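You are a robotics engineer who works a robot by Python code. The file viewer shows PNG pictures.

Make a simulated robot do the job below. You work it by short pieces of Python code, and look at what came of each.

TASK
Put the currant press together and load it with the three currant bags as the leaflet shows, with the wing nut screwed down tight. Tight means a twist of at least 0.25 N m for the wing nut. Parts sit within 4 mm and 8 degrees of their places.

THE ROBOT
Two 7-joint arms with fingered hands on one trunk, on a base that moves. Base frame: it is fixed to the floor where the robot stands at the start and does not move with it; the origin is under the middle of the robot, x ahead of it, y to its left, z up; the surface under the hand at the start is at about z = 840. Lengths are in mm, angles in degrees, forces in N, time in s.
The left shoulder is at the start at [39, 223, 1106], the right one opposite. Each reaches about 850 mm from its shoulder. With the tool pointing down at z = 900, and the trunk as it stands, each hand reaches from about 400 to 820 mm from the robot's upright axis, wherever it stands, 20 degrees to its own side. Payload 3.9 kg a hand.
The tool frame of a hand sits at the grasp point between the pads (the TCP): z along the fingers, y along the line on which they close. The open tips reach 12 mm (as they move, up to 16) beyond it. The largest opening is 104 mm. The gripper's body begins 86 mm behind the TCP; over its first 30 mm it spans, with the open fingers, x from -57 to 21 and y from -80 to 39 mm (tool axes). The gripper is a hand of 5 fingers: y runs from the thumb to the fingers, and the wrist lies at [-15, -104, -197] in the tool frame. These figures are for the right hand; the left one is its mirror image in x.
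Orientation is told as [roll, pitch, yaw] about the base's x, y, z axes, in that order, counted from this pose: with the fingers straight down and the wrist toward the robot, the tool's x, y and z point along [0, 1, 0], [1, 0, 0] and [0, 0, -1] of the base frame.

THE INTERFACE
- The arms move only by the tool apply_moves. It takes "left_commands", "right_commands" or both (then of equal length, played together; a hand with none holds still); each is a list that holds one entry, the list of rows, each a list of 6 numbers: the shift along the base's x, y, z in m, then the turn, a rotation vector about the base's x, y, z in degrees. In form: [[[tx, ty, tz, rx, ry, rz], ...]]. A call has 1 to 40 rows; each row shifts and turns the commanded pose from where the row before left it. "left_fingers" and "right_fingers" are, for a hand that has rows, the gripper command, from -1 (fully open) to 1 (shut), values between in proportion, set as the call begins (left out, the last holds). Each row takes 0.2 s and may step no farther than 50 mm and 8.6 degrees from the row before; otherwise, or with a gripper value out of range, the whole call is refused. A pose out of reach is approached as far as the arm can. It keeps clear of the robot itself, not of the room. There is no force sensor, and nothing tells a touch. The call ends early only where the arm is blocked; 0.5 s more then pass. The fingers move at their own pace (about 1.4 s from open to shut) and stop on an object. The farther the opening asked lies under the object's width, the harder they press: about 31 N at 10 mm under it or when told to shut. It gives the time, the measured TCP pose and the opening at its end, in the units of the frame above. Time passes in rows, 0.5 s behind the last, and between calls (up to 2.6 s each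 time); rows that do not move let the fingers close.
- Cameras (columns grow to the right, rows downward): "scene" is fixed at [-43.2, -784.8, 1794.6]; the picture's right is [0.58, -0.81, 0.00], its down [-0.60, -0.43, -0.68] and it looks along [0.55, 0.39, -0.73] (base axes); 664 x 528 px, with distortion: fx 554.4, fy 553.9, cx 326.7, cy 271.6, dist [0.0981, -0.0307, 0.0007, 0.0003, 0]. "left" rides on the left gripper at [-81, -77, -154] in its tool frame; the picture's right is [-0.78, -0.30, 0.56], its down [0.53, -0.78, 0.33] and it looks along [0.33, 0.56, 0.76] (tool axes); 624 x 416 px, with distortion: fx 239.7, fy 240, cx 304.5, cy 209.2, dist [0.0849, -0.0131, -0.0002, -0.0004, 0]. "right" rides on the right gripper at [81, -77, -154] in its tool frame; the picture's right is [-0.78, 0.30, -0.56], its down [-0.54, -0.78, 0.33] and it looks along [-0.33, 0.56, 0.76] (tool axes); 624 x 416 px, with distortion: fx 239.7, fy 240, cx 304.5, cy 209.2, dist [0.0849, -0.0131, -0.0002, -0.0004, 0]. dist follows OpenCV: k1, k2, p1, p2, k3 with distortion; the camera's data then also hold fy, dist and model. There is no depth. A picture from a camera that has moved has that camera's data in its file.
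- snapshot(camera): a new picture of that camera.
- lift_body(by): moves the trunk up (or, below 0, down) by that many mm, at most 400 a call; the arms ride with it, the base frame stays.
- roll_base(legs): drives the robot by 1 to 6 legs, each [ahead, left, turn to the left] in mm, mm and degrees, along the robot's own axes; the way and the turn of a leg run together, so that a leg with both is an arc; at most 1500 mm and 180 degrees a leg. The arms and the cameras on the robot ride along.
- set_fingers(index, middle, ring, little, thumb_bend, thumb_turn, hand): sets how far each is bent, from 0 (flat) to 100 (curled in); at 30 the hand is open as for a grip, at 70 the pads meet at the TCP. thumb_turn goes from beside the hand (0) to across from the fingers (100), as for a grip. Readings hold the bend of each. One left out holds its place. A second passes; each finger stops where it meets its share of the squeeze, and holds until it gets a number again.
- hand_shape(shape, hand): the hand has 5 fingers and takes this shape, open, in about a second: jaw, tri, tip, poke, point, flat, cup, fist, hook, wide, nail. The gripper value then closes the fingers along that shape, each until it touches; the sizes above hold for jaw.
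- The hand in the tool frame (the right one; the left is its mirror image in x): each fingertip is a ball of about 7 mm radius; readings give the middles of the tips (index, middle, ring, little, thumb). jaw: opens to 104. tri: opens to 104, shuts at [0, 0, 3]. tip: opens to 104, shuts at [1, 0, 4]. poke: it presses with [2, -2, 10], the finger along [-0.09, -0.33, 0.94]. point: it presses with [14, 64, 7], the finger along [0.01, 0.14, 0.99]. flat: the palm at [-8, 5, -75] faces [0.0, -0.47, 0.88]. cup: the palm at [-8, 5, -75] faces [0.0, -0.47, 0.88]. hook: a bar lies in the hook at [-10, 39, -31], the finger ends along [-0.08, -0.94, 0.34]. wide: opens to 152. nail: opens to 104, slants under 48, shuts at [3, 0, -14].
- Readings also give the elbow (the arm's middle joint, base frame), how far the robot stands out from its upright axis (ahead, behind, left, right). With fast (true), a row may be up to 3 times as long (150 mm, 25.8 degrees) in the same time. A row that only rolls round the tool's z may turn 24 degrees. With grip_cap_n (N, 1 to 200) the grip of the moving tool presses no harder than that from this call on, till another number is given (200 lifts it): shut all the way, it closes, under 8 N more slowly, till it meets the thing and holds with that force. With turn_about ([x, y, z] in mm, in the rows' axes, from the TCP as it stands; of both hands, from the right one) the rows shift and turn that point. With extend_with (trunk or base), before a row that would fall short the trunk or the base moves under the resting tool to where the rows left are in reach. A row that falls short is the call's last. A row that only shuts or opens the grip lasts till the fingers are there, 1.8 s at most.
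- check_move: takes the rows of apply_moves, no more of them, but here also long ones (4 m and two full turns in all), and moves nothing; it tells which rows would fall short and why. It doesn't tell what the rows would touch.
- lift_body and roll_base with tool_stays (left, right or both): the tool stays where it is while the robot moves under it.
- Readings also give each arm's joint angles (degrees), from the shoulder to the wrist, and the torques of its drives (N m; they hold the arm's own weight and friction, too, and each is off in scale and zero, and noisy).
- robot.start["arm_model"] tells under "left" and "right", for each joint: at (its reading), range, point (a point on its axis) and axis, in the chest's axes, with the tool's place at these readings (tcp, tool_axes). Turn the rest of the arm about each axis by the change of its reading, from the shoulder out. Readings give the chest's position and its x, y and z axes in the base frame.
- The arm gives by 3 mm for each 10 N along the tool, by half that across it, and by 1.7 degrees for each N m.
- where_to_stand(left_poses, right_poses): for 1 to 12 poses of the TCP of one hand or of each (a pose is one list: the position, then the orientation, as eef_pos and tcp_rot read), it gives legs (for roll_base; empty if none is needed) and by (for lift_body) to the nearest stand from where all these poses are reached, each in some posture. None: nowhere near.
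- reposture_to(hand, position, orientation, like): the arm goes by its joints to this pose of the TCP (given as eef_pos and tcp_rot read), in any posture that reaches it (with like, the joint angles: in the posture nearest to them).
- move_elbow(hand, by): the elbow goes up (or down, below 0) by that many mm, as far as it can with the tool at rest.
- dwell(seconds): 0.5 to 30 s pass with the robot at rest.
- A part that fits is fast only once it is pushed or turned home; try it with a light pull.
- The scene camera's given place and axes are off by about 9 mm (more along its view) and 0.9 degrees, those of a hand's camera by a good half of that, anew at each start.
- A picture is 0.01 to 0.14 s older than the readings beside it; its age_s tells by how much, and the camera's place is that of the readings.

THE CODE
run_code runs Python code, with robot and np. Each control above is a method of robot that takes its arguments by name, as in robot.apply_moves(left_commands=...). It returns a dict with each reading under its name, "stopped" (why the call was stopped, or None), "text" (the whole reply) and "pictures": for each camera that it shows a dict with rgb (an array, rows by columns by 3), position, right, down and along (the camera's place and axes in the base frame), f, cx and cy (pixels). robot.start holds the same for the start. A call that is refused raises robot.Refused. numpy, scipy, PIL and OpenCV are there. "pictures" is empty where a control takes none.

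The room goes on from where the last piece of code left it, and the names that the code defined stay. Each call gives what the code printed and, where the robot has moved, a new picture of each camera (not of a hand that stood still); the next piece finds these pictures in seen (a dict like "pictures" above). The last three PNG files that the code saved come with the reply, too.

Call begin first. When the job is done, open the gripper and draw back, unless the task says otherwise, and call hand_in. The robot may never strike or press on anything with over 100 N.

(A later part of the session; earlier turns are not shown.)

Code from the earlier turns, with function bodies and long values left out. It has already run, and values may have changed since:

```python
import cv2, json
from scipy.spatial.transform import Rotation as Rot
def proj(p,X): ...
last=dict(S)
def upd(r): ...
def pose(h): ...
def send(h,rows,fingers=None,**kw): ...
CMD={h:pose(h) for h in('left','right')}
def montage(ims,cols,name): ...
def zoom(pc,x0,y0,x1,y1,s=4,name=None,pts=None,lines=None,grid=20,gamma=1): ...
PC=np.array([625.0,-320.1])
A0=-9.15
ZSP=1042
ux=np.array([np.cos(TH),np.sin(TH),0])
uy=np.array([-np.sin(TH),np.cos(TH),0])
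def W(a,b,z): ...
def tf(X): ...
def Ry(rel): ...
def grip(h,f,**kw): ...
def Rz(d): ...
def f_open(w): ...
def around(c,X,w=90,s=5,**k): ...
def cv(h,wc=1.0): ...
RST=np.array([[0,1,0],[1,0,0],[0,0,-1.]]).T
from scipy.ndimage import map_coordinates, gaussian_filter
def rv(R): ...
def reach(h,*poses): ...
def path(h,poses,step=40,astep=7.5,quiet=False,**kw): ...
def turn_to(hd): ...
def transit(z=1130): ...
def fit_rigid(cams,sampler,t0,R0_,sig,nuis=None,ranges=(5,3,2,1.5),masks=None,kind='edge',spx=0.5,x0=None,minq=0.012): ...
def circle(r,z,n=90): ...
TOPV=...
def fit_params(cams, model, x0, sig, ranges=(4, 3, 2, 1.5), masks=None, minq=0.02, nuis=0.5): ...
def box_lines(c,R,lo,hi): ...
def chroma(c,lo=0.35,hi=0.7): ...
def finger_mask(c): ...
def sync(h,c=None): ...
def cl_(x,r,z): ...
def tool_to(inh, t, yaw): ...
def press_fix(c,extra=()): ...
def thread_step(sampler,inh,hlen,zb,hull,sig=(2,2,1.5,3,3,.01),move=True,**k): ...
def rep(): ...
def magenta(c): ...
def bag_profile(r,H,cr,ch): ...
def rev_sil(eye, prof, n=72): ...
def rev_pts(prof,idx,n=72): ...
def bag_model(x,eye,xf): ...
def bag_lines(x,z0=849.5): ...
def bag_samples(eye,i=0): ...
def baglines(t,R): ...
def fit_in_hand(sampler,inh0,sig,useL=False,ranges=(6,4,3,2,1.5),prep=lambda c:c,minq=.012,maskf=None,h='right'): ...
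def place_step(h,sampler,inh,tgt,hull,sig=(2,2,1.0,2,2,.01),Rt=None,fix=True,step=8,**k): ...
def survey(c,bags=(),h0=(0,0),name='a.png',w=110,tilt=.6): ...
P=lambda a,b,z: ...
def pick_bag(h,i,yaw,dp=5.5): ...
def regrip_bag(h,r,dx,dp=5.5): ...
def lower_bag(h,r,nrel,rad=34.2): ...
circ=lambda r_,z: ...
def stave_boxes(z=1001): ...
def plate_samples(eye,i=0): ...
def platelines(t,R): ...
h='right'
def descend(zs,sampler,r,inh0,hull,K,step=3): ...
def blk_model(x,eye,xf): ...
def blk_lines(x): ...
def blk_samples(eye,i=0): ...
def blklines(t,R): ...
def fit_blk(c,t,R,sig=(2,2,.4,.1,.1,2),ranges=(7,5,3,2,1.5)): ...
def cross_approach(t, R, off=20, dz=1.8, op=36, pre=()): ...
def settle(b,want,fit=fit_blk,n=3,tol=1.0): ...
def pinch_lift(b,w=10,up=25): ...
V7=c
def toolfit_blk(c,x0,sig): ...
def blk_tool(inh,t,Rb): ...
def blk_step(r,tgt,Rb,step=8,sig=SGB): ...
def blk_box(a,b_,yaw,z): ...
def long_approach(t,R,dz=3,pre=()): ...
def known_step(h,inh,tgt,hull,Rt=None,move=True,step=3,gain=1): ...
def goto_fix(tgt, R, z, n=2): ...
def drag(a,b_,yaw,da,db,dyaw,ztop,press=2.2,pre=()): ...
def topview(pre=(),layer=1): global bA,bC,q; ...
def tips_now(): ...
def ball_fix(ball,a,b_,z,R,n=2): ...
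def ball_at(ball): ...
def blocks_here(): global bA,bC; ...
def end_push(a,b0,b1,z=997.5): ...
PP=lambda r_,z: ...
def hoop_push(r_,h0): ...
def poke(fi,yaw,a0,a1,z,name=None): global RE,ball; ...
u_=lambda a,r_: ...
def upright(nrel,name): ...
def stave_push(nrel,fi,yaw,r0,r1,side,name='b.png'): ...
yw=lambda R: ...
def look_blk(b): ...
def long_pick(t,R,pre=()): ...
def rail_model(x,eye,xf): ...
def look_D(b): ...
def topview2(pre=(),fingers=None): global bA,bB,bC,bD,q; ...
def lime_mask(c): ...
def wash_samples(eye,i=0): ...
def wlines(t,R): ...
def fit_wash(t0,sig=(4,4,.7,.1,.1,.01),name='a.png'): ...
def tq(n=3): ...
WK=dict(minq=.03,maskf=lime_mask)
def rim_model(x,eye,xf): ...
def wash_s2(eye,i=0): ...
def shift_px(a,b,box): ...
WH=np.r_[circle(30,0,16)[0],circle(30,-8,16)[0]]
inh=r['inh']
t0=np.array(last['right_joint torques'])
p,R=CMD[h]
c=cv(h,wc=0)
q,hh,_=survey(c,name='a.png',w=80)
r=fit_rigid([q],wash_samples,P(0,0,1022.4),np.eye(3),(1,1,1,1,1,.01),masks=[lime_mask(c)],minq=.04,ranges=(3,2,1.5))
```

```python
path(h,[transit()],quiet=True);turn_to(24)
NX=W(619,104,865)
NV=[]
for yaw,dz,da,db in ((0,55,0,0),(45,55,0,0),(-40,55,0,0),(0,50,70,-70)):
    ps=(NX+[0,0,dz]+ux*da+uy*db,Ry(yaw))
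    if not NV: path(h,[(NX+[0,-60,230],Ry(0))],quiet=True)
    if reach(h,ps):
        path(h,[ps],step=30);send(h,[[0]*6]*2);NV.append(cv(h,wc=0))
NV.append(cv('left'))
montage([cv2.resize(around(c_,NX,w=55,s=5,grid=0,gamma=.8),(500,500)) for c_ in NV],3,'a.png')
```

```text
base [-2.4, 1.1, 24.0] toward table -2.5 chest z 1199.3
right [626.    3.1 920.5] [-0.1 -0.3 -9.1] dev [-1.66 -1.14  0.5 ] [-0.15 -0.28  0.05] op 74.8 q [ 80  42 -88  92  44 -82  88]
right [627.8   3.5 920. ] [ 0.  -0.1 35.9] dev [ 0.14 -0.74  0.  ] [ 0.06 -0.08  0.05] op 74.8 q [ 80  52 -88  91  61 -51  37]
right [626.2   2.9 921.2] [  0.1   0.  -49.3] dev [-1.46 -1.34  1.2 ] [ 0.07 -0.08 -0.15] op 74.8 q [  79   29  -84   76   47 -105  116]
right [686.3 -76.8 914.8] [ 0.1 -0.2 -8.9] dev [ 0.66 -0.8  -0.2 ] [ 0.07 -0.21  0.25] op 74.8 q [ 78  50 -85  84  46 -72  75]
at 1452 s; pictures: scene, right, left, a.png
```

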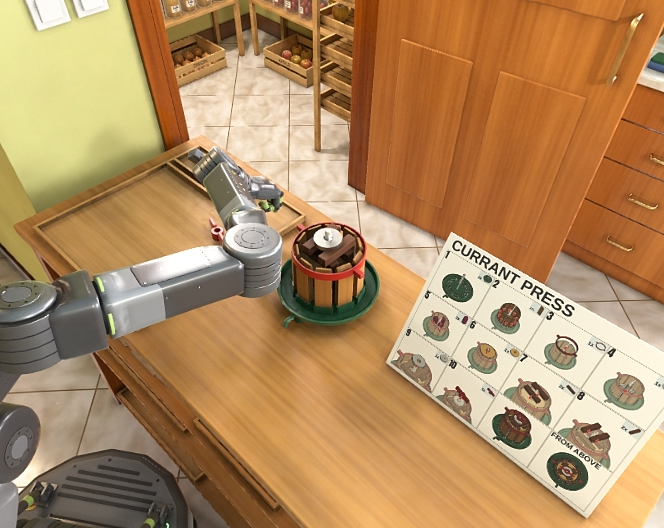

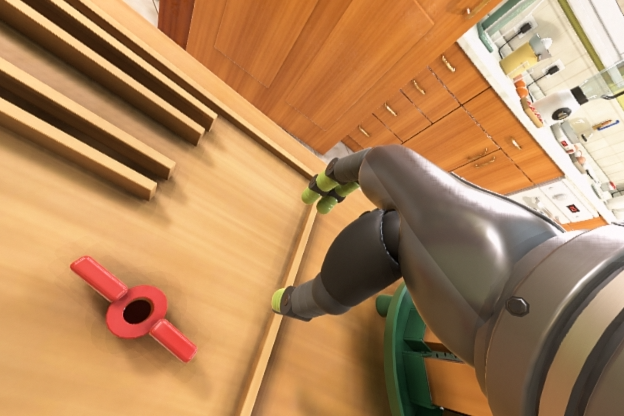

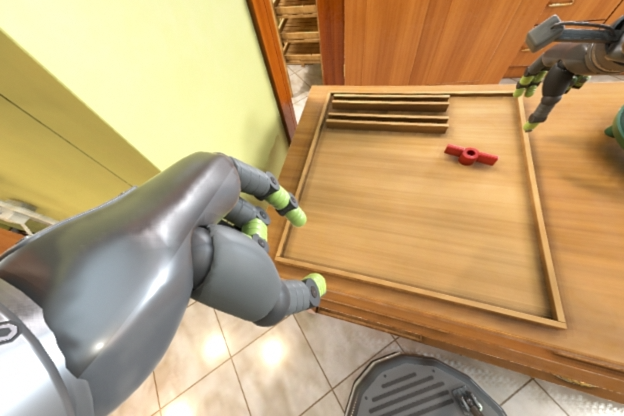

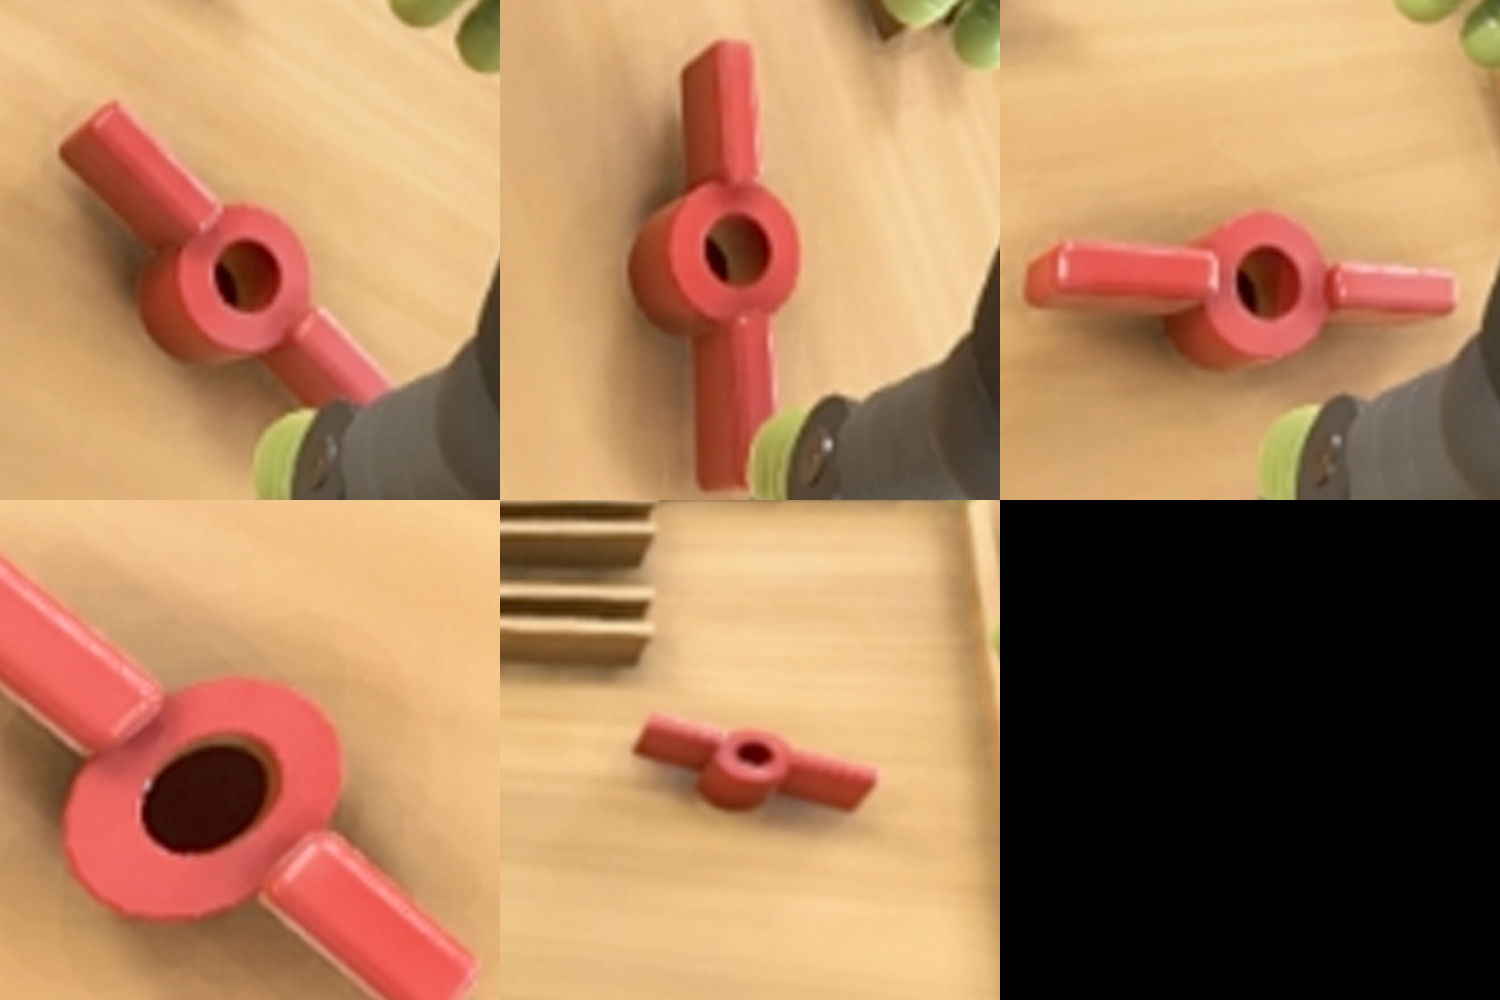

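```python
def ray_box(eye,X,lo,hi):
    d=X-eye;d=np.where(np.abs(d)<1e-9,1e-9,d);t1=(np.array(lo)-eye)/d;t2=(np.array(hi)-eye)/d
    return np.minimum(t1,t2).max(1)<np.maximum(t1,t2).min(1)
def ray_cyl(eye,X,r,z0,z1):
    d=X-eye;zs=np.linspace(z0,z1,12);hit=np.zeros(len(X),bool)
    for z in zs: Q=eye+d*((z-eye[2])/d[:,2])[:,None];hit|=np.hypot(Q[:,0],Q[:,1])<r
    return hit
def nut_pts(eye,g,gf=None):
    # nut frame: origin hub bottom centre, x along the wings. g=(ro,hh,r0,r1,ht,z0,z1)
    gf=g if gf is None else gf
    def cand(g):
        ro,hh,r0,r1,ht,z0,z1=g;out=[]
        X,D=circle(ro,hh,48);near=((eye-circle(gf[0],0,48)[0])[:,:2]*X[:,:2]).sum(1)>0;X[near,2]=0;out.append((X,D,0))
        a=np.arctan2(eye[1],eye[0]);b=np.arccos(min(1,gf[0]/np.hypot(eye[0],eye[1])))
        for s in(1,-1): out.append((np.c_[np.full(6,ro*np.cos(a+s*b)),np.full(6,ro*np.sin(a+s*b)),np.linspace(2,hh-2,6)],np.tile([0,0,1.],(6,1)),0))
        for w,s in((1,1),(2,-1)):
            bx=lambda g:np.array([[g[2] if s>0 else -g[3],-g[4],g[5]],[g[3] if s>0 else -g[2],g[4],g[6]]]);B=bx(g);Bf=bx(gf)
            for ax in range(3):
                j,k=[i for i in range(3) if i!=ax];n=(14,3,7)[ax]
                for sj in(0,1):
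                    for sk in(0,1):
                        if ((eye[j]-Bf[sj,j])*(2*sj-1)>0)!=((eye[k]-Bf[sk,k])*(2*sk-1)>0):
                            X=np.zeros((n,3));X[:,j]=B[sj,j];X[:,k]=B[sk,k];X[:,ax]=np.linspace(B[0,ax]+2,B[1,ax]-2,n);out.append((X,np.tile(np.eye(3)[ax],(n,1)),w))
        return np.concatenate([o[0] for o in out]),np.concatenate([o[1] for o in out]),np.concatenate([np.full(len(o[0]),o[2]) for o in out])
    X,D,w=cand(g);Xf=cand(gf)[0];ro,hh,r0,r1,ht,z0,z1=gf;m=1.2
    hid=((w!=0)&ray_cyl(eye,Xf,ro+m,-m,hh+m))|((w!=1)&ray_box(eye,Xf,[r0-m,-ht-m,z0-m],[r1+m,ht+m,z1+m]))|((w!=2)&ray_box(eye,Xf,[-r1-m,-ht-m,z0-m],[-r0+m,ht+m,z1+m]))
    return X[~hid],D[~hid]
def nut_model(x,eye,xf):
    Rf=Rz(xf[2]);X,D=nut_pts(Rf.T@(eye-[xf[0],xf[1],xf[10]]),x[3:10],xf[3:10]);R=Rz(x[2]);return X@R.T+[x[0],x[1],x[10]],D@R.T
def nut_lines(t,R,g):
    ro,hh,r0,r1,ht,z0,z1=g
    return [t+cl_([0,0],ro,0)@R.T,t+cl_([0,0],ro,hh)@R.T,(t+cl_([0,0],7.4,hh)@R.T,'cyan')]+box_lines(t,R,[r0,-ht,z0],[r1,ht,z1])+box_lines(t,R,[-r1,-ht,z0],[-r0,ht,z1])
cams=NV+[V7]
x=np.array([NX[0],NX[1],A0+90+3,14.5,20,13,45,4,6,24,849.5])
x=fit_params([chroma(c_,.3,.6) for c_ in cams],nut_model,x,[4,4,6,2,4,2,4,1,4,4,.5],ranges=(8,6,4,3,2,1.5),masks=[finger_mask(c_) for c_ in cams],minq=.03)
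nx=x.copy();NG=nx[3:10];NT=np.array([nx[0],nx[1],nx[10]]);NR=Rz(nx[2])
montage([cv2.resize(around(c_,NX,w=55,s=5,grid=0,gamma=.8,lines=nut_lines(NT,NR,NG)),(500,500)) for c_ in cams],3,'a.png')
```

```text
fit [621.32   6.61  70.21  15.04  19.91  12.93  43.28  -0.37   4.62  26.08 850.11] sd [0.26 0.24 0.1  0.07 0.29 2.   0.17 0.08 0.33 0.3  0.38] 421 0.75
at 1452 s; pictures: a.png
```

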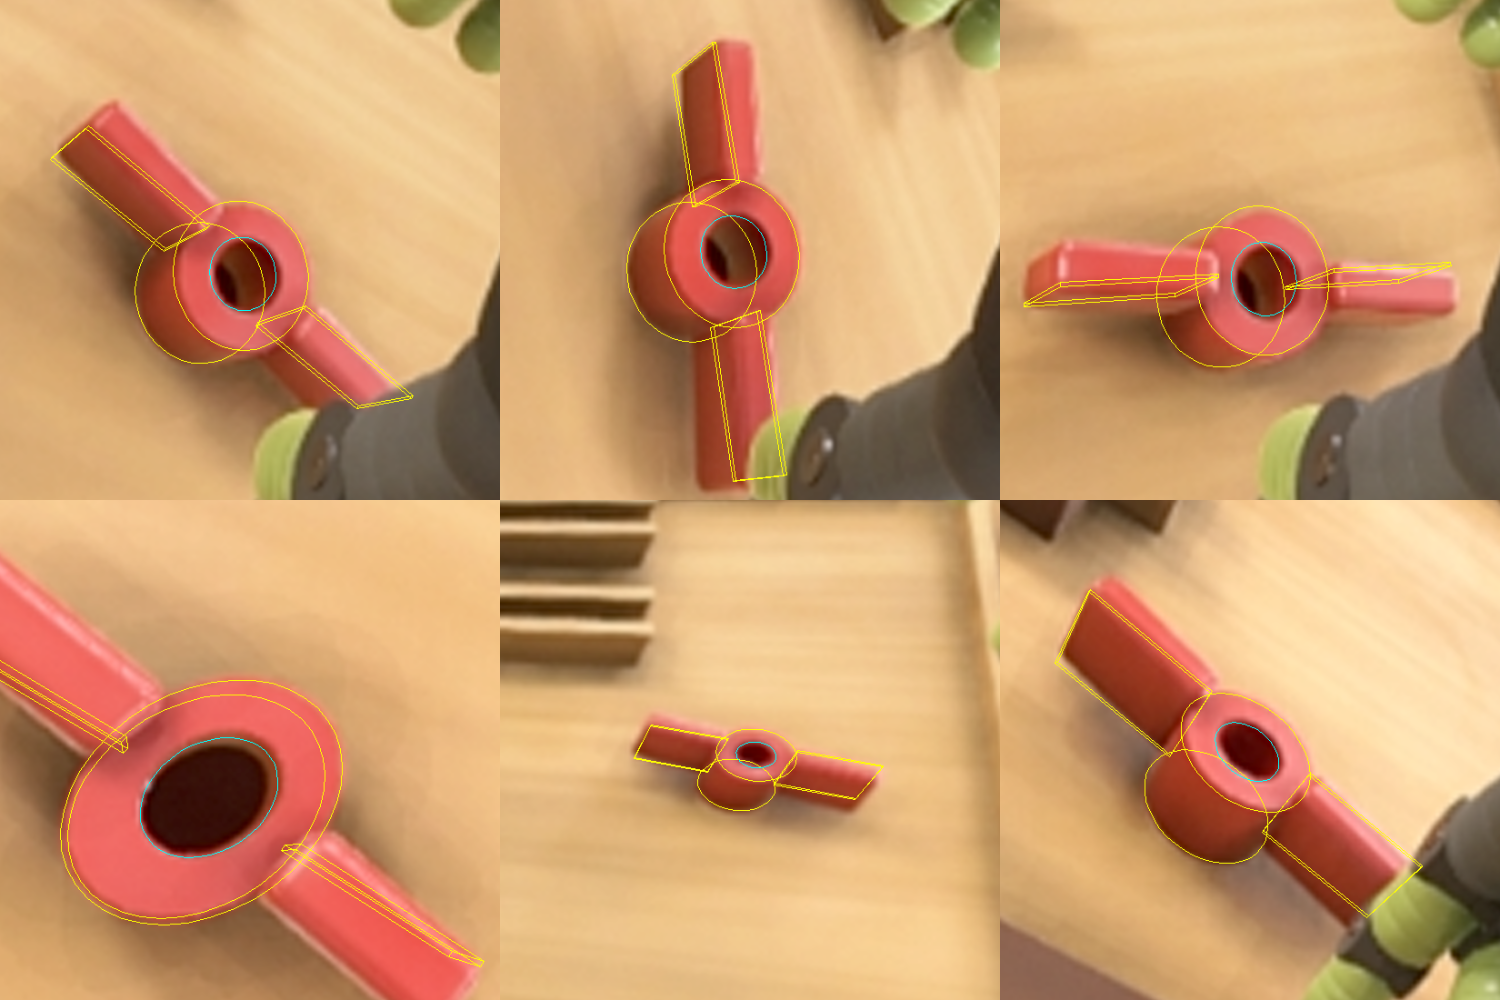

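```python
x=np.array([621.3,6.3,63.5,15,20,13,43.5,4.2,5,24,849.8])
x=fit_params([chroma(c_,.3,.6) for c_ in cams],nut_model,x,[2,2,3,1,2,1,3,1,3,3,.5],ranges=(4,3,2,1.5,1.5),masks=[finger_mask(c_) for c_ in cams],minq=.03)
nx=x.copy();NG=nx[3:10];NT=np.array([nx[0],nx[1],nx[10]]);NR=Rz(nx[2])
montage([cv2.resize(around(c_,NX,w=55,s=5,grid=0,gamma=.8,lines=nut_lines(NT,NR,NG)),(500,500)) for c_ in cams],3,'a.png')
# spindle close-ups from earlier side views
ims=[]
for n in ['V1','V4','V5','V7','V8','V11','V12','D1','D2','cl1','cL','cl2']:
    c_=globals()[n];X=P(0,0,1020);u=proj(c_,X)[0];d_=np.linalg.norm(c_['position']-X)
    if (X-c_['position'])@c_['along']>0 and 10<u[0]<614 and 10<u[1]<406:
        w=int(max(15,45*240/d_));im=cv2.resize(around(c_,X,w=w,s=150/w,grid=0),(300,300));cv2.putText(im,'%s %d'%(n,d_),(5,15),0,.5,(0,0,255),1);ims.append(im)
montage(ims,4,'b.png')
```

```text
fit [621.21   6.68  63.62  14.88  20.19  13.    43.89   4.6    6.92  24.41 850.31] sd [0.26 0.24 0.05 0.08 0.32 1.   0.13 0.04 0.24 0.24 0.38] 591 0.89
at 1452 s; pictures: a.png, b.png
```

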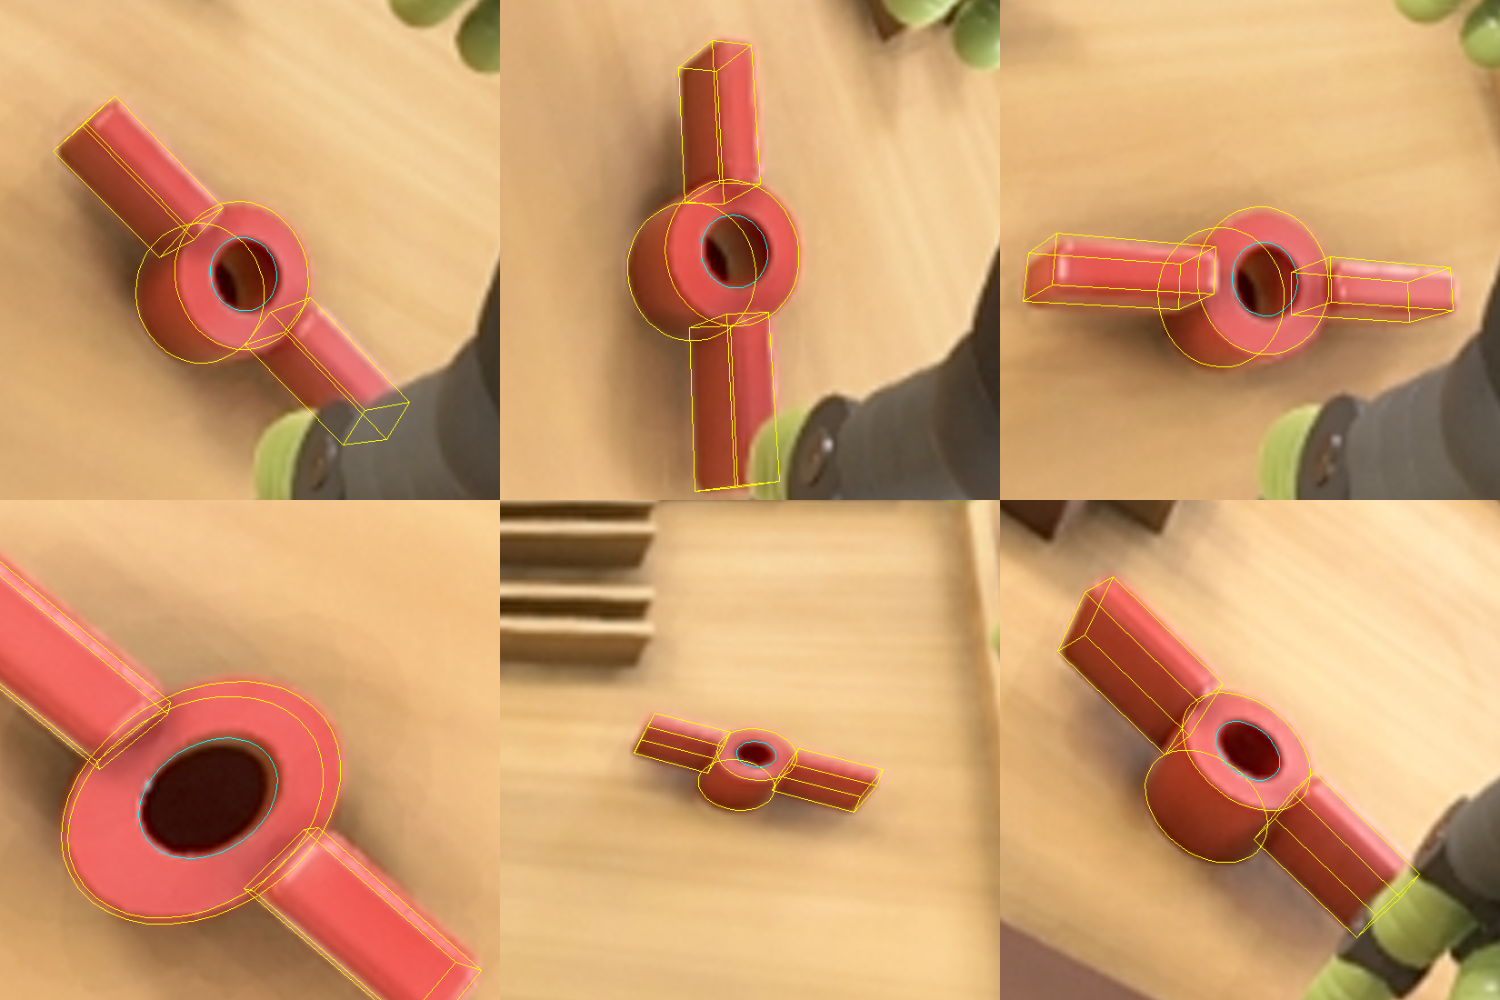

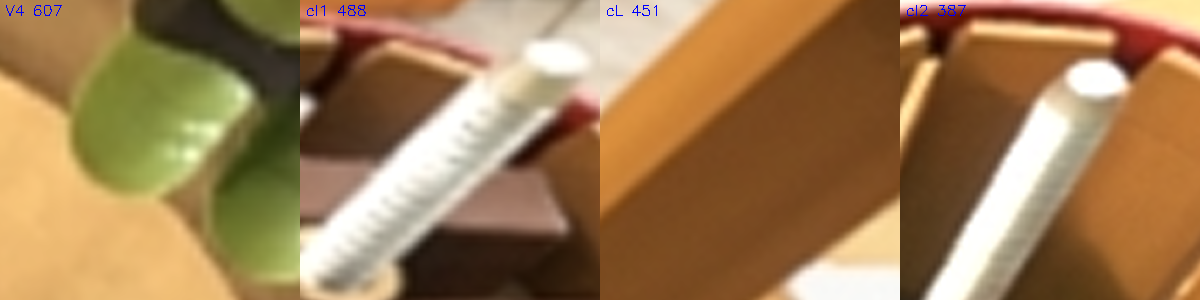

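```python
NG=np.array([14.9,20.2,13,43.9,4.6,6.9,24.4]);NT[2]=850.0
def nut_samples(eye,i=0): return nut_pts(eye,NG)
NK=dict(minq=.03,maskf=finger_mask,prep=lambda c:chroma(c,.3,.6))
def fit_nut(t,R,sig=(3,3,.5,.1,.1,4),name='a.png',c=None,ranges=(6,4,3,2,1.5),w=60):
    if c is None: send(h,[[0]*6]);c=cv(h,wc=0)
    r=fit_rigid([chroma(c,.3,.6)],nut_samples,np.array(t,float),R,sig,masks=[finger_mask(c)],ranges=ranges,minq=.03);r['c']=c
    r['yaw']=np.degrees(np.arctan2(r['R'][1,0],r['R'][0,0]))-A0
    print('nut',r['t'],'yaw',round(r['yaw'],1),'tilt',r['R'][:2,2]*57.3,r['n'],round(r['inl'],2),'in tool',c['tcp'][1].T@(r['t']-c['tcp'][0]))
    if name: around(c,r['t']+[0,0,12],w=w,s=360/w,name=name,lines=nut_lines(r['t'],r['R'],NG),gamma=.8)
    return r
RN=Ry(nx[2]-A0-90)@Rot.from_euler('x',-0.8,degrees=True).as_matrix()
path(h,[(NT+[0,0,70],RN),(NT+[0,0,42],RN)],step=20,fingers=f_open(48));send(h,[[0]*6]*2)
r=fit_nut(NT,NR);sync(h,r['c'])
path(h,[(r['t']+[0,0,24],RN)],step=6);r=fit_nut(r['t'],r['R'])
p=CMD[h][0]+(r['t']-r['c']['tcp'][0])*[.7,.7,0];path(h,[(np.r_[p[:2],864],RN)],step=4);r=fit_nut(r['t'],r['R']);print(tips_now())
```

```text
right [620.6   6.  891.1] [ -0.1  -1.1 -26.3] dev [-0.61 -0.68 -0.9 ] [-0.22 -0.22  0.08] op 48.2 q [ 77  36 -87  87  41 -92 103]
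nut [621.09   6.91 849.9 ] yaw 72.6 tilt [-0.02 -0.01] 86 0.94 in tool [ 1.26 -0.84 42.04]
right [620.7   7.9 874.8] [  0.1  -0.6 -26.2] dev [-0.39  0.99  0.9 ] [0.18 0.14 0.18] op 48.2 q [ 75  35 -87  85  40 -90 104]
nut [621.07   6.54 849.98] yaw 73.1 tilt [-0.02 -0.02] 76 0.96 in tool [-1.27  0.25 24.43]
right [619.8   7.6 865.7] [  0.3  -0.5 -26.2] dev [-1.25  1.63  1.7 ] [0.4  0.14 0.18] op 48.2 q [ 74  35 -87  85  39 -90 104]
nut [620.91   7.39 850.46] yaw 73.1 tilt [-0.01 -0.04] 71 0.77 in tool [-0.47  0.99 14.9 ]
[[  8.8  31.    3.1]
 [ -9.3  30.9   4.2]
 [-24.7  -7.3 -55.3]
 [-34.7  -9.  -62.1]
 [ -0.5 -31.7   3. ]]
at 1458 s; pictures: scene, right, a.png
```

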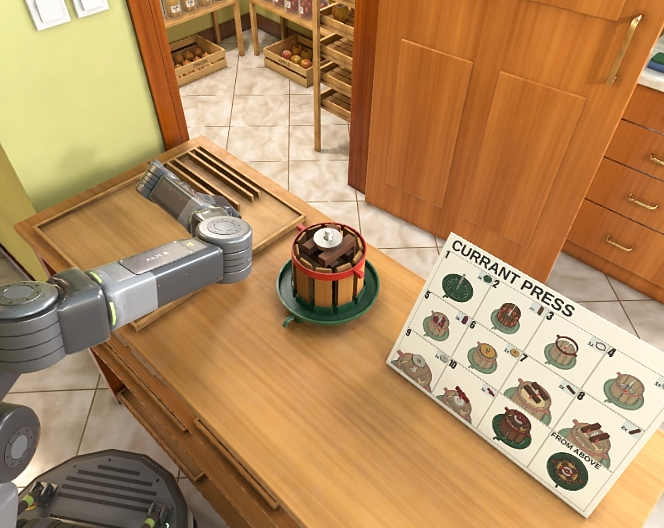

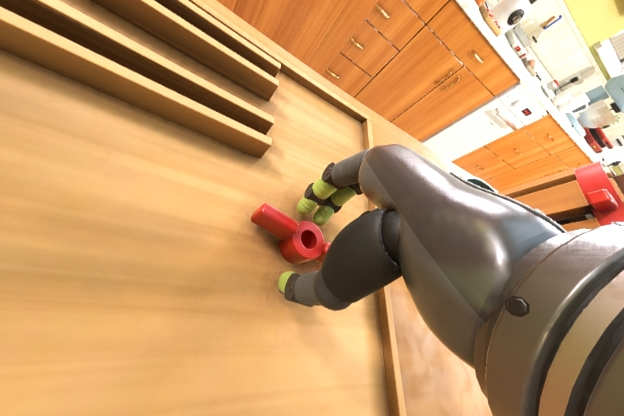

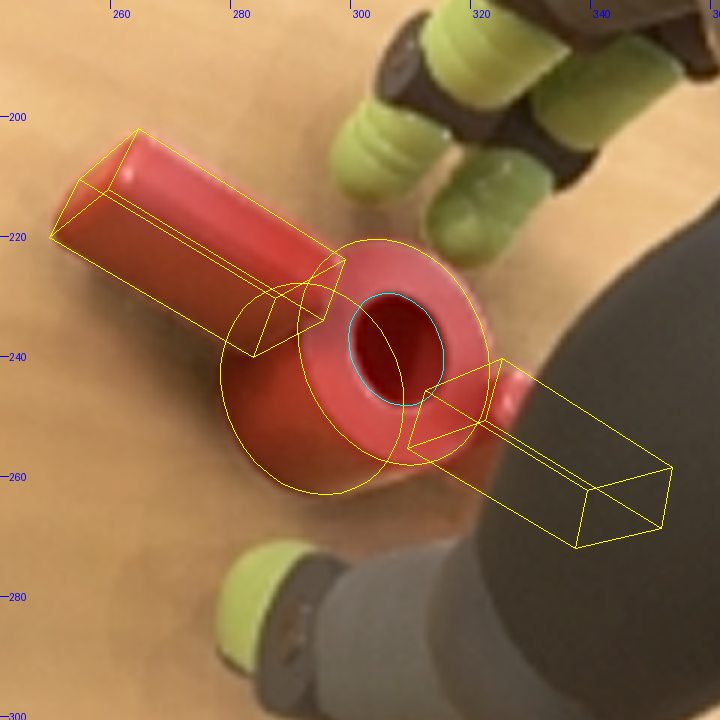

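```python
c=r['c'];inh=(c['tcp'][1].T@(r['t']-c['tcp'][0]),c['tcp'][1].T@r['R'])
grip(h,f_open(16),grip_cap_n=200);send(h,[[0]*6])
r=fit_in_hand(nut_samples,inh,(2,2,1,2,2,4),**NK)
p,R=CMD[h];path(h,[(p+[0,0,10],R)],step=4,quiet=True)
r=fit_in_hand(nut_samples,r['inh'],(2,2,2,4,4,4),**NK);print(r['t'],r['R'][:2,2]*57.3)
upd(robot.dwell(seconds=3))
r=fit_in_hand(nut_samples,r['inh'],(2,2,2,4,4,4),**NK);print(r['t'],r['R'][:2,2]*57.3,tips_now()[[0,1,4]].ravel())
around(r['cams'][0],r['t']+[0,0,12],w=60,s=6,name='a.png',lines=nut_lines(r['t'],r['R'],NG),gamma=.8);
```

```text
right opening 19.9 bend [62.0, 63.0, 98.0, 100.0, 61.0, 100.0] tips [[9.7, 17.0, 4.1], [-9.4, 16.2, 4.1], [-23.5, -7.0, -59.4], [-35.1, -7.9, -66.1], [0.5, -19.5, 2.8]]
  inh [ 0.45 -0.36 14.37] [  0.36   1.16 -87.66] 60 0.95 op 20.4
  inh [ 0.33 -0.36 14.19] [ -0.05   0.99 -87.42] 60 0.95 op 19.8
[621.69   7.05 859.79] [-0.36 -0.68]
  inh [ 0.47 -0.5  13.79] [ -0.16   0.77 -86.98] 60 0.95 op 20.3
[621.56   7.34 860.11] [-0.54 -0.56] [  9.8  17.1   3.5  -9.4  16.2   4.1   0.3 -18.9   3.1]
at 1464 s; pictures: scene, right, a.png
```

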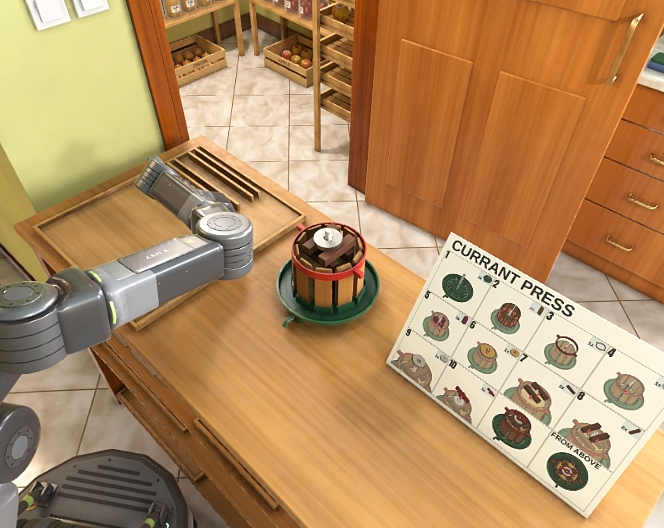

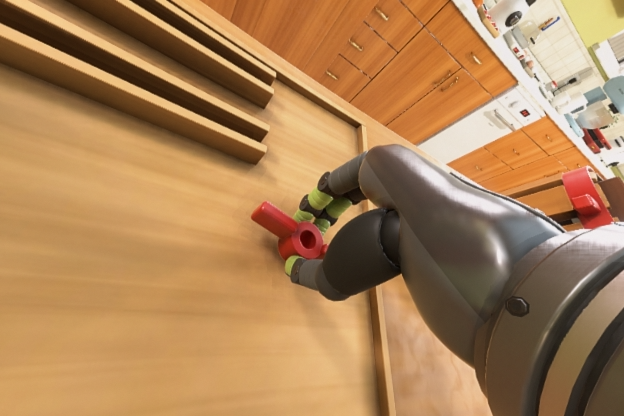

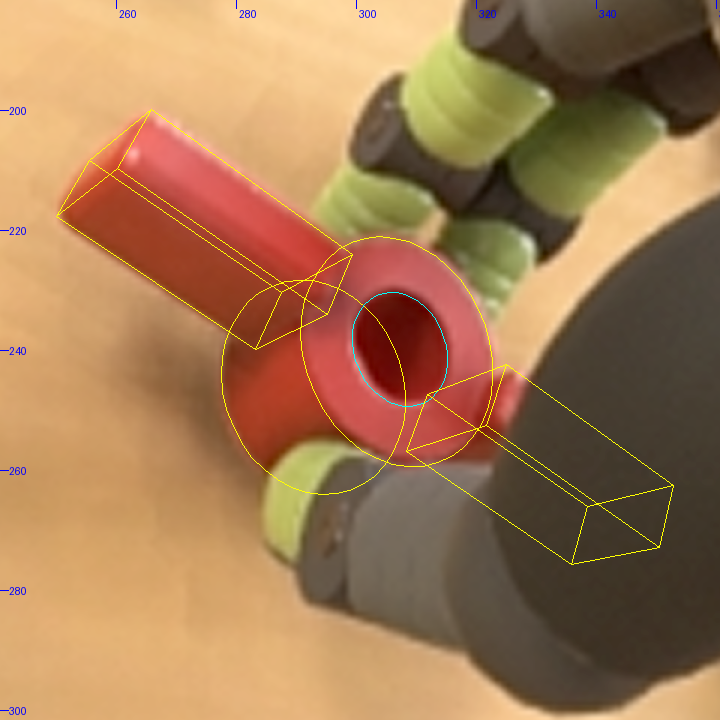

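```python
INN=r['inh'];p,R=CMD[h]
path(h,[(np.r_[p[:2],1090],R)],step=25,quiet=True);turn_to(14)
tp,Rt=tool_to(INN,P(0,0,1075),0);path(h,[(tp,Rt)],step=25)
for y1 in (50,60,70,80,90):
    print(y1,reach(h,*[tool_to(INN,P(0,0,1075),y_) for y_ in np.linspace(0,y1,8)[1:]]))
for y1 in (-90,-100,-110,-120):
    print(y1,reach(h,*[tool_to(INN,P(0,0,1035),y_) for y_ in np.linspace(0,y1,8)[1:]]))
r=fit_in_hand(nut_samples,INN,(1,1,1,2,2,3),**NK)
print(robot.start['arm_model']['right']);print([k for k in last if 'chest' in k])
```

```text
base [-3.7, -0.4, 14.2] toward table -3.6 chest z 1199.6
right [ 625.9 -319.  1089.5] [-0.7 -0.5 -9.1] dev [0.55 1.48 0.7 ] [-0.11 -0.1   0.05] op 19.9 q [ 93  70 -76  91  64 -79  44]
50 True
60 True
70 True
80 True
90 True
-90 True
-100 True
-110 True
-120 True
  inh [ 0.53 -0.49 14.04] [ -1.01  -1.06 -86.45] 57 0.89 op 19.9
{'at': [101.58, 43.7, -48.34, 112.5, -104.71, 114.95, -122.67], 'range': [[-66.0, 170.0], [-23.0, 147.0], [-147.0, 147.0], [2.0, 144.0], [-164.0, 164.0], [-115.0, 115.0], [-172.0, 172.0]], 'point': [[38.5, -153.7, 0.5], [38.5, -223.2, 0.5], [108.1, -291.1, 14.8], [277.9, -438.8, 63.4], [300.8, -373.5, 134.0], [315.6, -216.6, 266.0], [353.0, -216.6, 225.7]], 'axis': [[0.0, -1.0, -0.0002], [0.202, 0.0002, -0.9794], [0.7081, -0.6909, 0.1459], [-0.6007, -0.4807, 0.6389], [0.0721, 0.7633, 0.642], [-0.6176, 0.5396, -0.5722], [0.6797, 0.0001, -0.7335]], 'slides': [False, False, False, False, False, False, False], 'tcp': [439.5, -201.6, 80.4], 'tool_axes': [[-0.0002, 1.0, 0.0], [0.9948, 0.0002, 0.1014], [0.1014, 0.0, -0.9948]]}
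['chest position', 'chest axes']
at 1471 s; pictures: scene, right, left
```

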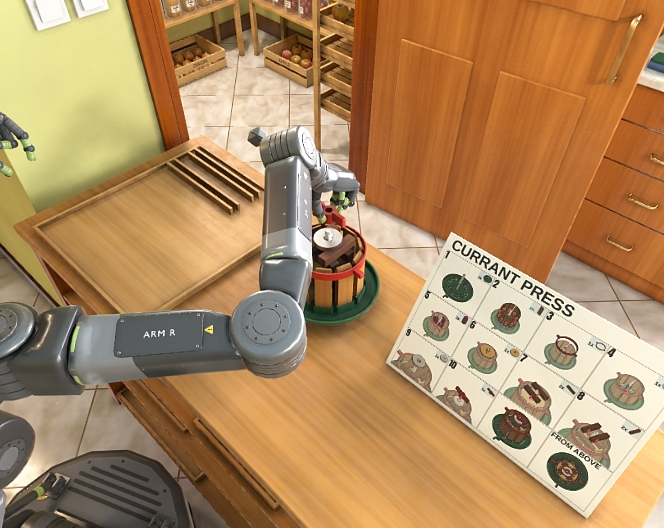

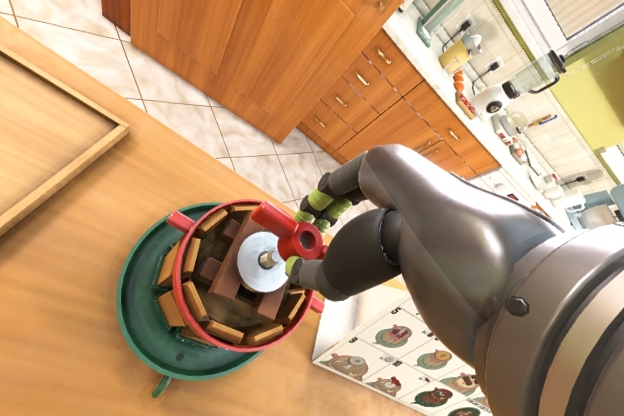

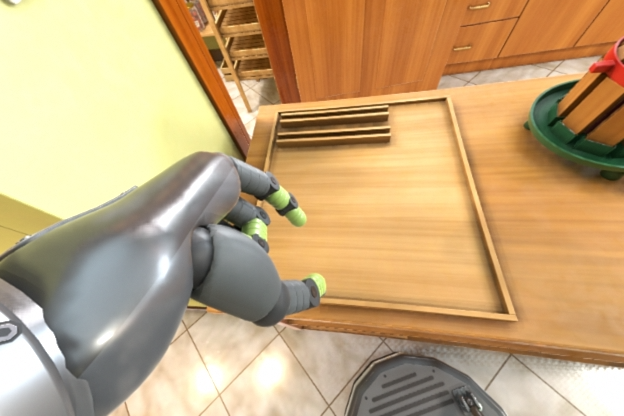

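```python
AM=robot.start['arm_model']['right']
def jac(q=None):
    q=np.array(last['right_joint angles'] if q is None else q,float);Rr_=np.eye(3);t=np.zeros(3);ax=[];pt=[]
    for i in range(7):
        a=np.array(AM['axis'][i]);p=np.array(AM['point'][i]);ax.append(Rr_@a);pt.append(Rr_@p+t)
        Q=Rot.from_rotvec(a/np.linalg.norm(a)*(q[i]-AM['at'][i]),degrees=True).as_matrix();t=t+Rr_@(p-Q@p);Rr_=Rr_@Q
    tcp=Rr_@np.array(AM['tcp'])+t;C=np.array(last['chest axes'],float).T
    J=np.array([np.r_[C@np.cross(a,(tcp-p)/1000),C@a] for a,p in zip(ax,pt)]);return J,C@tcp+np.array(last['chest position'])
J,tp_=jac();print(tp_,pose(h)[0]);print(J)
INN=r['inh']
def arc(inh,z,y0,y1,ctr=None,dz=0,da=6.):
    ctr=np.r_[PC[:2],0] if ctr is None else ctr;n=max(1,int(np.ceil(abs(y1-y0)/da)))
    return [tool_to(inh,np.r_[ctr[:2],z+dz*k/n],y0+(y1-y0)*k/n) for k in range(1,n+1)]
y=0
for y1 in (35,70,35,0,-40,-80,-110,-55,0,70):
    path(h,arc(INN,1065,y,y1),astep=8.3);y=y1;print('   elbow',last['right_elbow'],'Jz',np.round(jac()[0][:,5],2),'tq',last['right_joint torques'])
```

```text
[ 625.63 -320.31 1089.23] [ 625.9 -319.  1089.5]
[[ 0.1   0.03  0.51  0.25 -0.97 -0.  ]
 [-0.11 -0.55 -0.01  0.03  0.01 -1.  ]
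 [ 0.09  0.06  0.4   0.57 -0.82  0.01]
 [-0.13  0.31  0.02 -0.23 -0.15  0.96]
 [-0.11  0.18 -0.06  0.78  0.57  0.27]
 [ 0.16  0.13  0.08  0.43 -0.79  0.43]
 [ 0.02  0.03  0.01  0.6  -0.1  -0.79]]
right [ 627.5 -319.8 1078.6] [ 0.5  1.4 25.9] dev [ 1.53  0.43 -0.42] [0.35 0.25 0.04] op 19.9 q [ 89  70 -71  80  88 -71  -3]
   elbow [267.7, -474.4, 1195.1] Jz [-0.   -1.   -0.02  0.96  0.28 -0.03 -0.81] tq [8.84, -0.19, 11.11, 0.2, 0.09, 1.21, -0.04]
right [ 626.1 -319.7 1078.6] [ 0.3  1.5 60.9] dev [ 0.22 -0.05 -0.42] [-0.04  0.28  0.04] op 19.9 q [ 90  63 -68  60 106 -84 -48]
   elbow [301.3, -443.2, 1197.5] Jz [-0.   -1.   -0.02  0.94  0.29 -0.44 -0.81] tq [10.66, 1.09, 10.04, 1.81, 0.55, 0.77, 0.22]
right [ 627.4 -319.7 1078.6] [ 0.2  1.3 26. ] dev [ 1.43  0.53 -0.42] [0.12 0.03 0.15] op 19.9 q [ 89  70 -70  80  88 -71  -3]
   elbow [268.9, -472.4, 1198.3] Jz [-0.   -1.   -0.02  0.96  0.29 -0.03 -0.81] tq [9.2, 0.84, 10.5, 1.23, 0.03, 1.31, 0.04]
right [ 627.2 -320.1 1079.1] [ 0.4  1.5 -9.1] dev [1.48 0.67 0.08] [0.35 0.12 0.04] op 19.9 q [ 91  69 -74  90  66 -79  43]
   elbow [274.9, -470.9, 1199.5] Jz [-0.   -1.   -0.    0.96  0.27  0.39 -0.81] tq [9.36, -0.57, 10.92, 0.5, -0.56, 0.88, 0.02]
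right [ 627.2 -320.2 1078.9] [  0.3   1.3 -48.9] dev [ 2.08  0.88 -0.12] [ 0.13 -0.19  0.24] op 19.9 q [  96   60  -79   86   55 -101   82]
   elbow [314.8, -432.4, 1205.5] Jz [-0.   -1.    0.03  0.97  0.25  0.58 -0.81] tq [11.03, -0.64, 9.95, -0.06, -0.96, 0.19, 0.02]
right [ 624.1 -321.2 1077.6] [  0.2   1.4 -89. ] dev [-0.37 -0.27 -1.42] [ 0.08 -0.12  0.15] op 19.8 q [ 102   48  -92   69   62 -116  114]
   elbow [349.0, -379.4, 1236.0] Jz [-0.   -0.98  0.12  0.99  0.14  0.53 -0.81] tq [11.92, -1.44, 8.7, -0.96, -0.77, -0.52, -0.01]
right [ 624.4 -320.7 1077.3] [   0.2    1.1 -118.8] dev [ 0.28 -0.15 -1.72] [-0.26  0.    0.35] op 20.5 q [ 113   35 -121   47   90 -115  135]
   elbow [368.4, -316.3, 1277.6] Jz [-0.   -0.93  0.29  0.9  -0.02  0.42 -0.81] tq [12.9, -2.84, 6.27, -3.97, -0.69, -0.75, 0.0]
right [ 626.  -321.6 1077.6] [  0.1   1.4 -64.1] dev [ 1.13 -0.53 -1.42] [0.08 0.01 0.05] op 20.5 q [ 123   52 -122   81   74  -94  101]
   elbow [317.5, -408.4, 1286.1] Jz [-0.   -0.86  0.31  0.94 -0.05  0.57 -0.81] tq [10.35, -5.29, 9.65, -3.64, -0.8, -0.13, 0.11]
right [ 627.2 -321.2 1078.2] [ 0.6  1.3 -9.2] dev [ 1.48 -0.43 -0.82] [ 0.51 -0.11 -0.06] op 20.5 q [ 124   68 -117   90   76  -67   47]
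   elbow [261.9, -470.6, 1258.6] Jz [-0.   -0.84  0.2   0.98  0.05  0.42 -0.81] tq [8.68, -5.25, 11.08, -1.78, -0.62, 0.98, 0.16]
right [ 627.7 -320.3 1077.6] [ 0.7  1.4 61.1] dev [ 1.82 -0.65 -1.42] [0.24 0.58 0.23] op 20.3 q [ 112   63 -106   60  125  -75  -53]
   elbow [294.0, -444.1, 1239.3] Jz [-0.   -0.94  0.16  0.99  0.12 -0.47 -0.81] tq [10.06, -3.5, 9.7, -1.39, 0.57, 0.74, 0.12]
at 1492 s; pictures: scene, right
```

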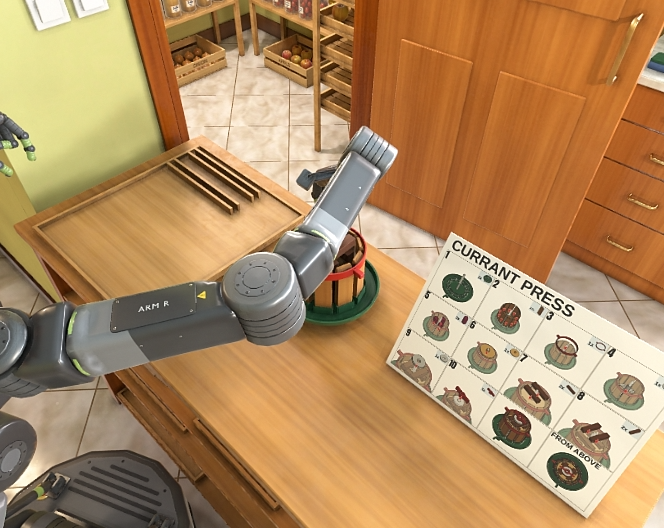

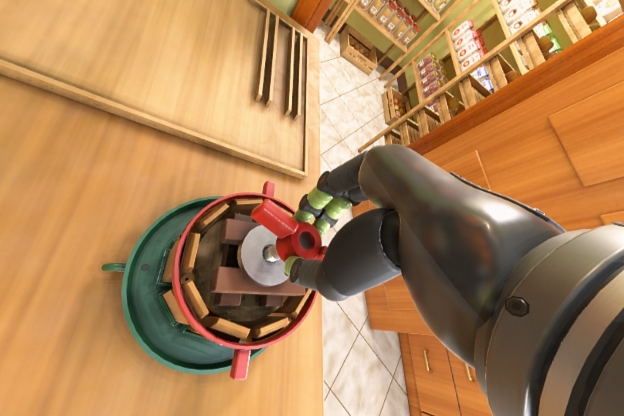

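```python
path(h,arc(INN,1065,70,80),astep=8.3,quiet=True)
NH=np.r_[circle(16,0,12)[0],[[s*45,t_*6,z] for s in(1,-1) for t_ in(1,-1) for z in(6,25)]]
r=fit_in_hand(nut_samples,INN,(1,1,1,2,2,3),**NK);inh=r['inh']
around(r['cams'][0],r['t']+[0,0,5],w=50,s=7,name='b.png',lines=nut_lines(r['t'],r['R'],NG)+[(cl_(PC[:2],4.9,1042),'blue')],gamma=.8)
for it in range(3):
    r=thread_step(nut_samples,inh,0,ZSP+3,NH,sig=(.7,.7,.7,1,1,2),**NK);send(h,[[0]*6]*2)
    if np.abs(r['e'][:2]).max()<.7 and abs(r['e'][2]-3)<1.5: break
r=thread_step(nut_samples,inh,0,ZSP+3,NH,sig=(.7,.7,.7,1,1,2),move=False,**NK);c=r['cams'][0]
around(c,r['t']+[0,0,5],w=50,s=7,name='a.png',lines=nut_lines(r['t'],r['R'],NG)+[(cl_(PC[:2],4.9,1042),'blue')],gamma=.8);
```

```text
inh [ 1.79 -1.59 14.61] [ -0.94   3.79 -84.69] 53 0.74 op 20.1
  inh [ 1.97 -1.82 14.47] [ -0.85   4.87 -84.93] 51 0.78 op 20.1
  press [ 0.31  0.56 -0.27  0.03 -0.01 -0.  ] [34, 41] 0.95 hoop off [-0.49 -2.23 -0.8 ]
  bore-spindle [-1.74 -1.66 23.02] tilt [5.19 2.15]
  inh [ 2.29 -1.19 14.42] [ -0.43   2.72 -86.55] 48 0.67 op 20.3
  press [ 1.04  0.53 -0.24  0.03 -0.02 -0.  ] [27, 47] 0.95 hoop off [ 0.03 -1.93 -0.78]
  bore-spindle [-0.81  1.39  3.02] tilt [-1.88 -0.41]
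  inh [ 2.94 -1.11 14.47] [ -0.05   2.69 -86.28] 46 0.67 op 19.0
  press [ 0.29  0.31 -0.65  0.03 -0.01  0.  ] [30, 48] 0.95 hoop off [-0.13 -2.04 -1.21]
  bore-spindle [-0.36  0.54  2.18] tilt [-0.46  0.29]
  inh [ 2.74 -1.26 14.44] [ -0.05   1.95 -86.36] 45 0.76 op 19.0
  press [ 0.44  0.16 -0.24  0.03 -0.01 -0.  ] [28, 44] 0.94 hoop off [-0.08 -2.13 -0.81]
  bore-spindle [ 0.04 -1.03  3.41] tilt [-0.3  -0.16]
at 1499 s; pictures: scene, right, b.png, a.png
```

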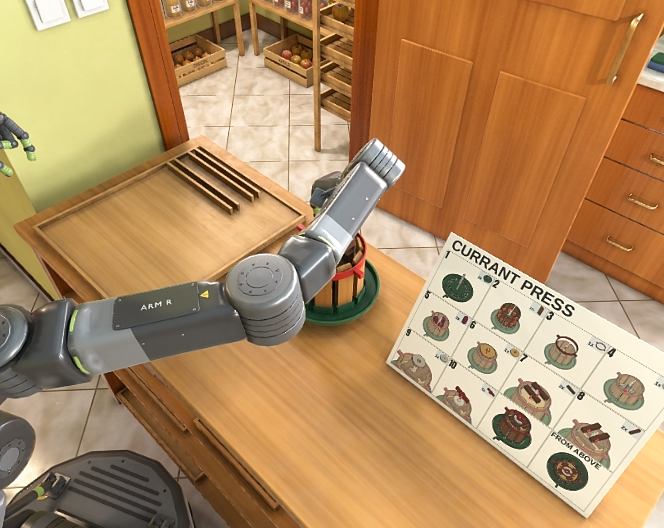

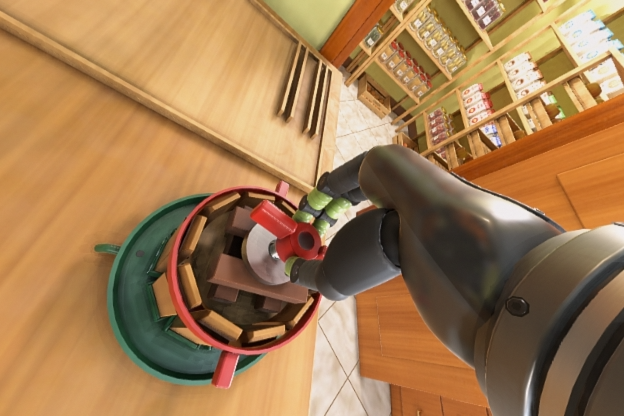

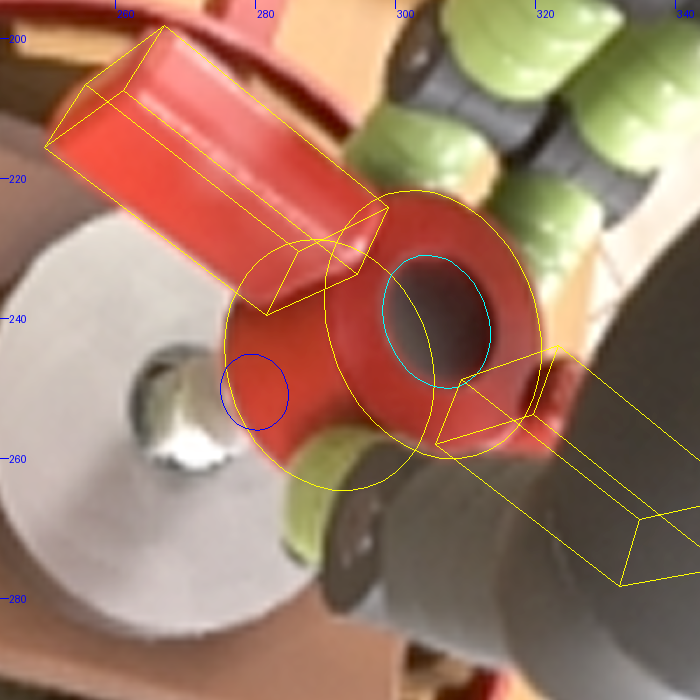

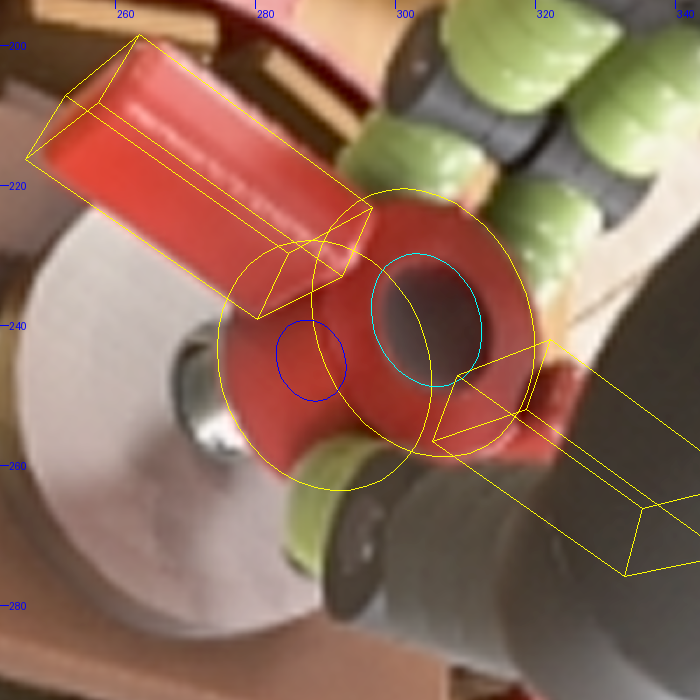

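```python
def nut_s2(eye,i=0):
    X,D=nut_pts(eye,NG);b=circle(7.3,20.2,28);return np.r_[X,b[0]],np.r_[D,b[1]]
def lime_only(c):
    im=gaussian_filter(c['rgb'].astype(float),(.7,.7,0));r,g,b=im[...,0],im[...,1],im[...,2]
    m=np.where(cv2.dilate(((g>r+4)&(r>b+25)).astype(np.uint8),np.ones((3,3),np.uint8))>0,0,255).astype(np.uint8)
    cv2.fillPoly(m,[np.array([(335,180),(380,135),(450,160),(570,215),(624,210),(624,416),(480,416),(465,365),(400,290),(335,298),(290,285),(290,256),(321,258),(330,228)])],0);return m
NK2=dict(minq=.03,maskf=lime_only,ranges=(3,2,1.5,1.5))
for i in range(2):
    r=fit_in_hand(nut_s2,INN,(1,1,.7,2,2,3),**NK2);print(r['t']-np.r_[PC[:2],0],r['R'][:2,2]*57.3)
c=r['cams'][0]
montage([zoom(c,245,190,335,280,7,gamma=.8),zoom(c,245,190,335,280,7,lines=nut_lines(r['t'],r['R'],NG)+[(cl_(PC[:2],4.9,1042),'blue')],gamma=.8)],2,'a.png');print(INN[0],rv(INN[1]@RST.T))
```

```text
inh [ 2.18 -2.24 13.42] [ -0.08   2.78 -84.76] 85 0.93 op 19.0
[   0.64   -2.06 1046.18] [0.42 0.09]
  inh [ 2.18 -2.25 13.4 ] [ -0.01   2.78 -84.74] 84 0.93 op 19.0
[   0.63   -2.08 1046.19] [0.39 0.15]
[ 0.53 -0.49 14.04] [ -1.01  -1.06 -86.45]
at 1499 s; pictures: a.png
```

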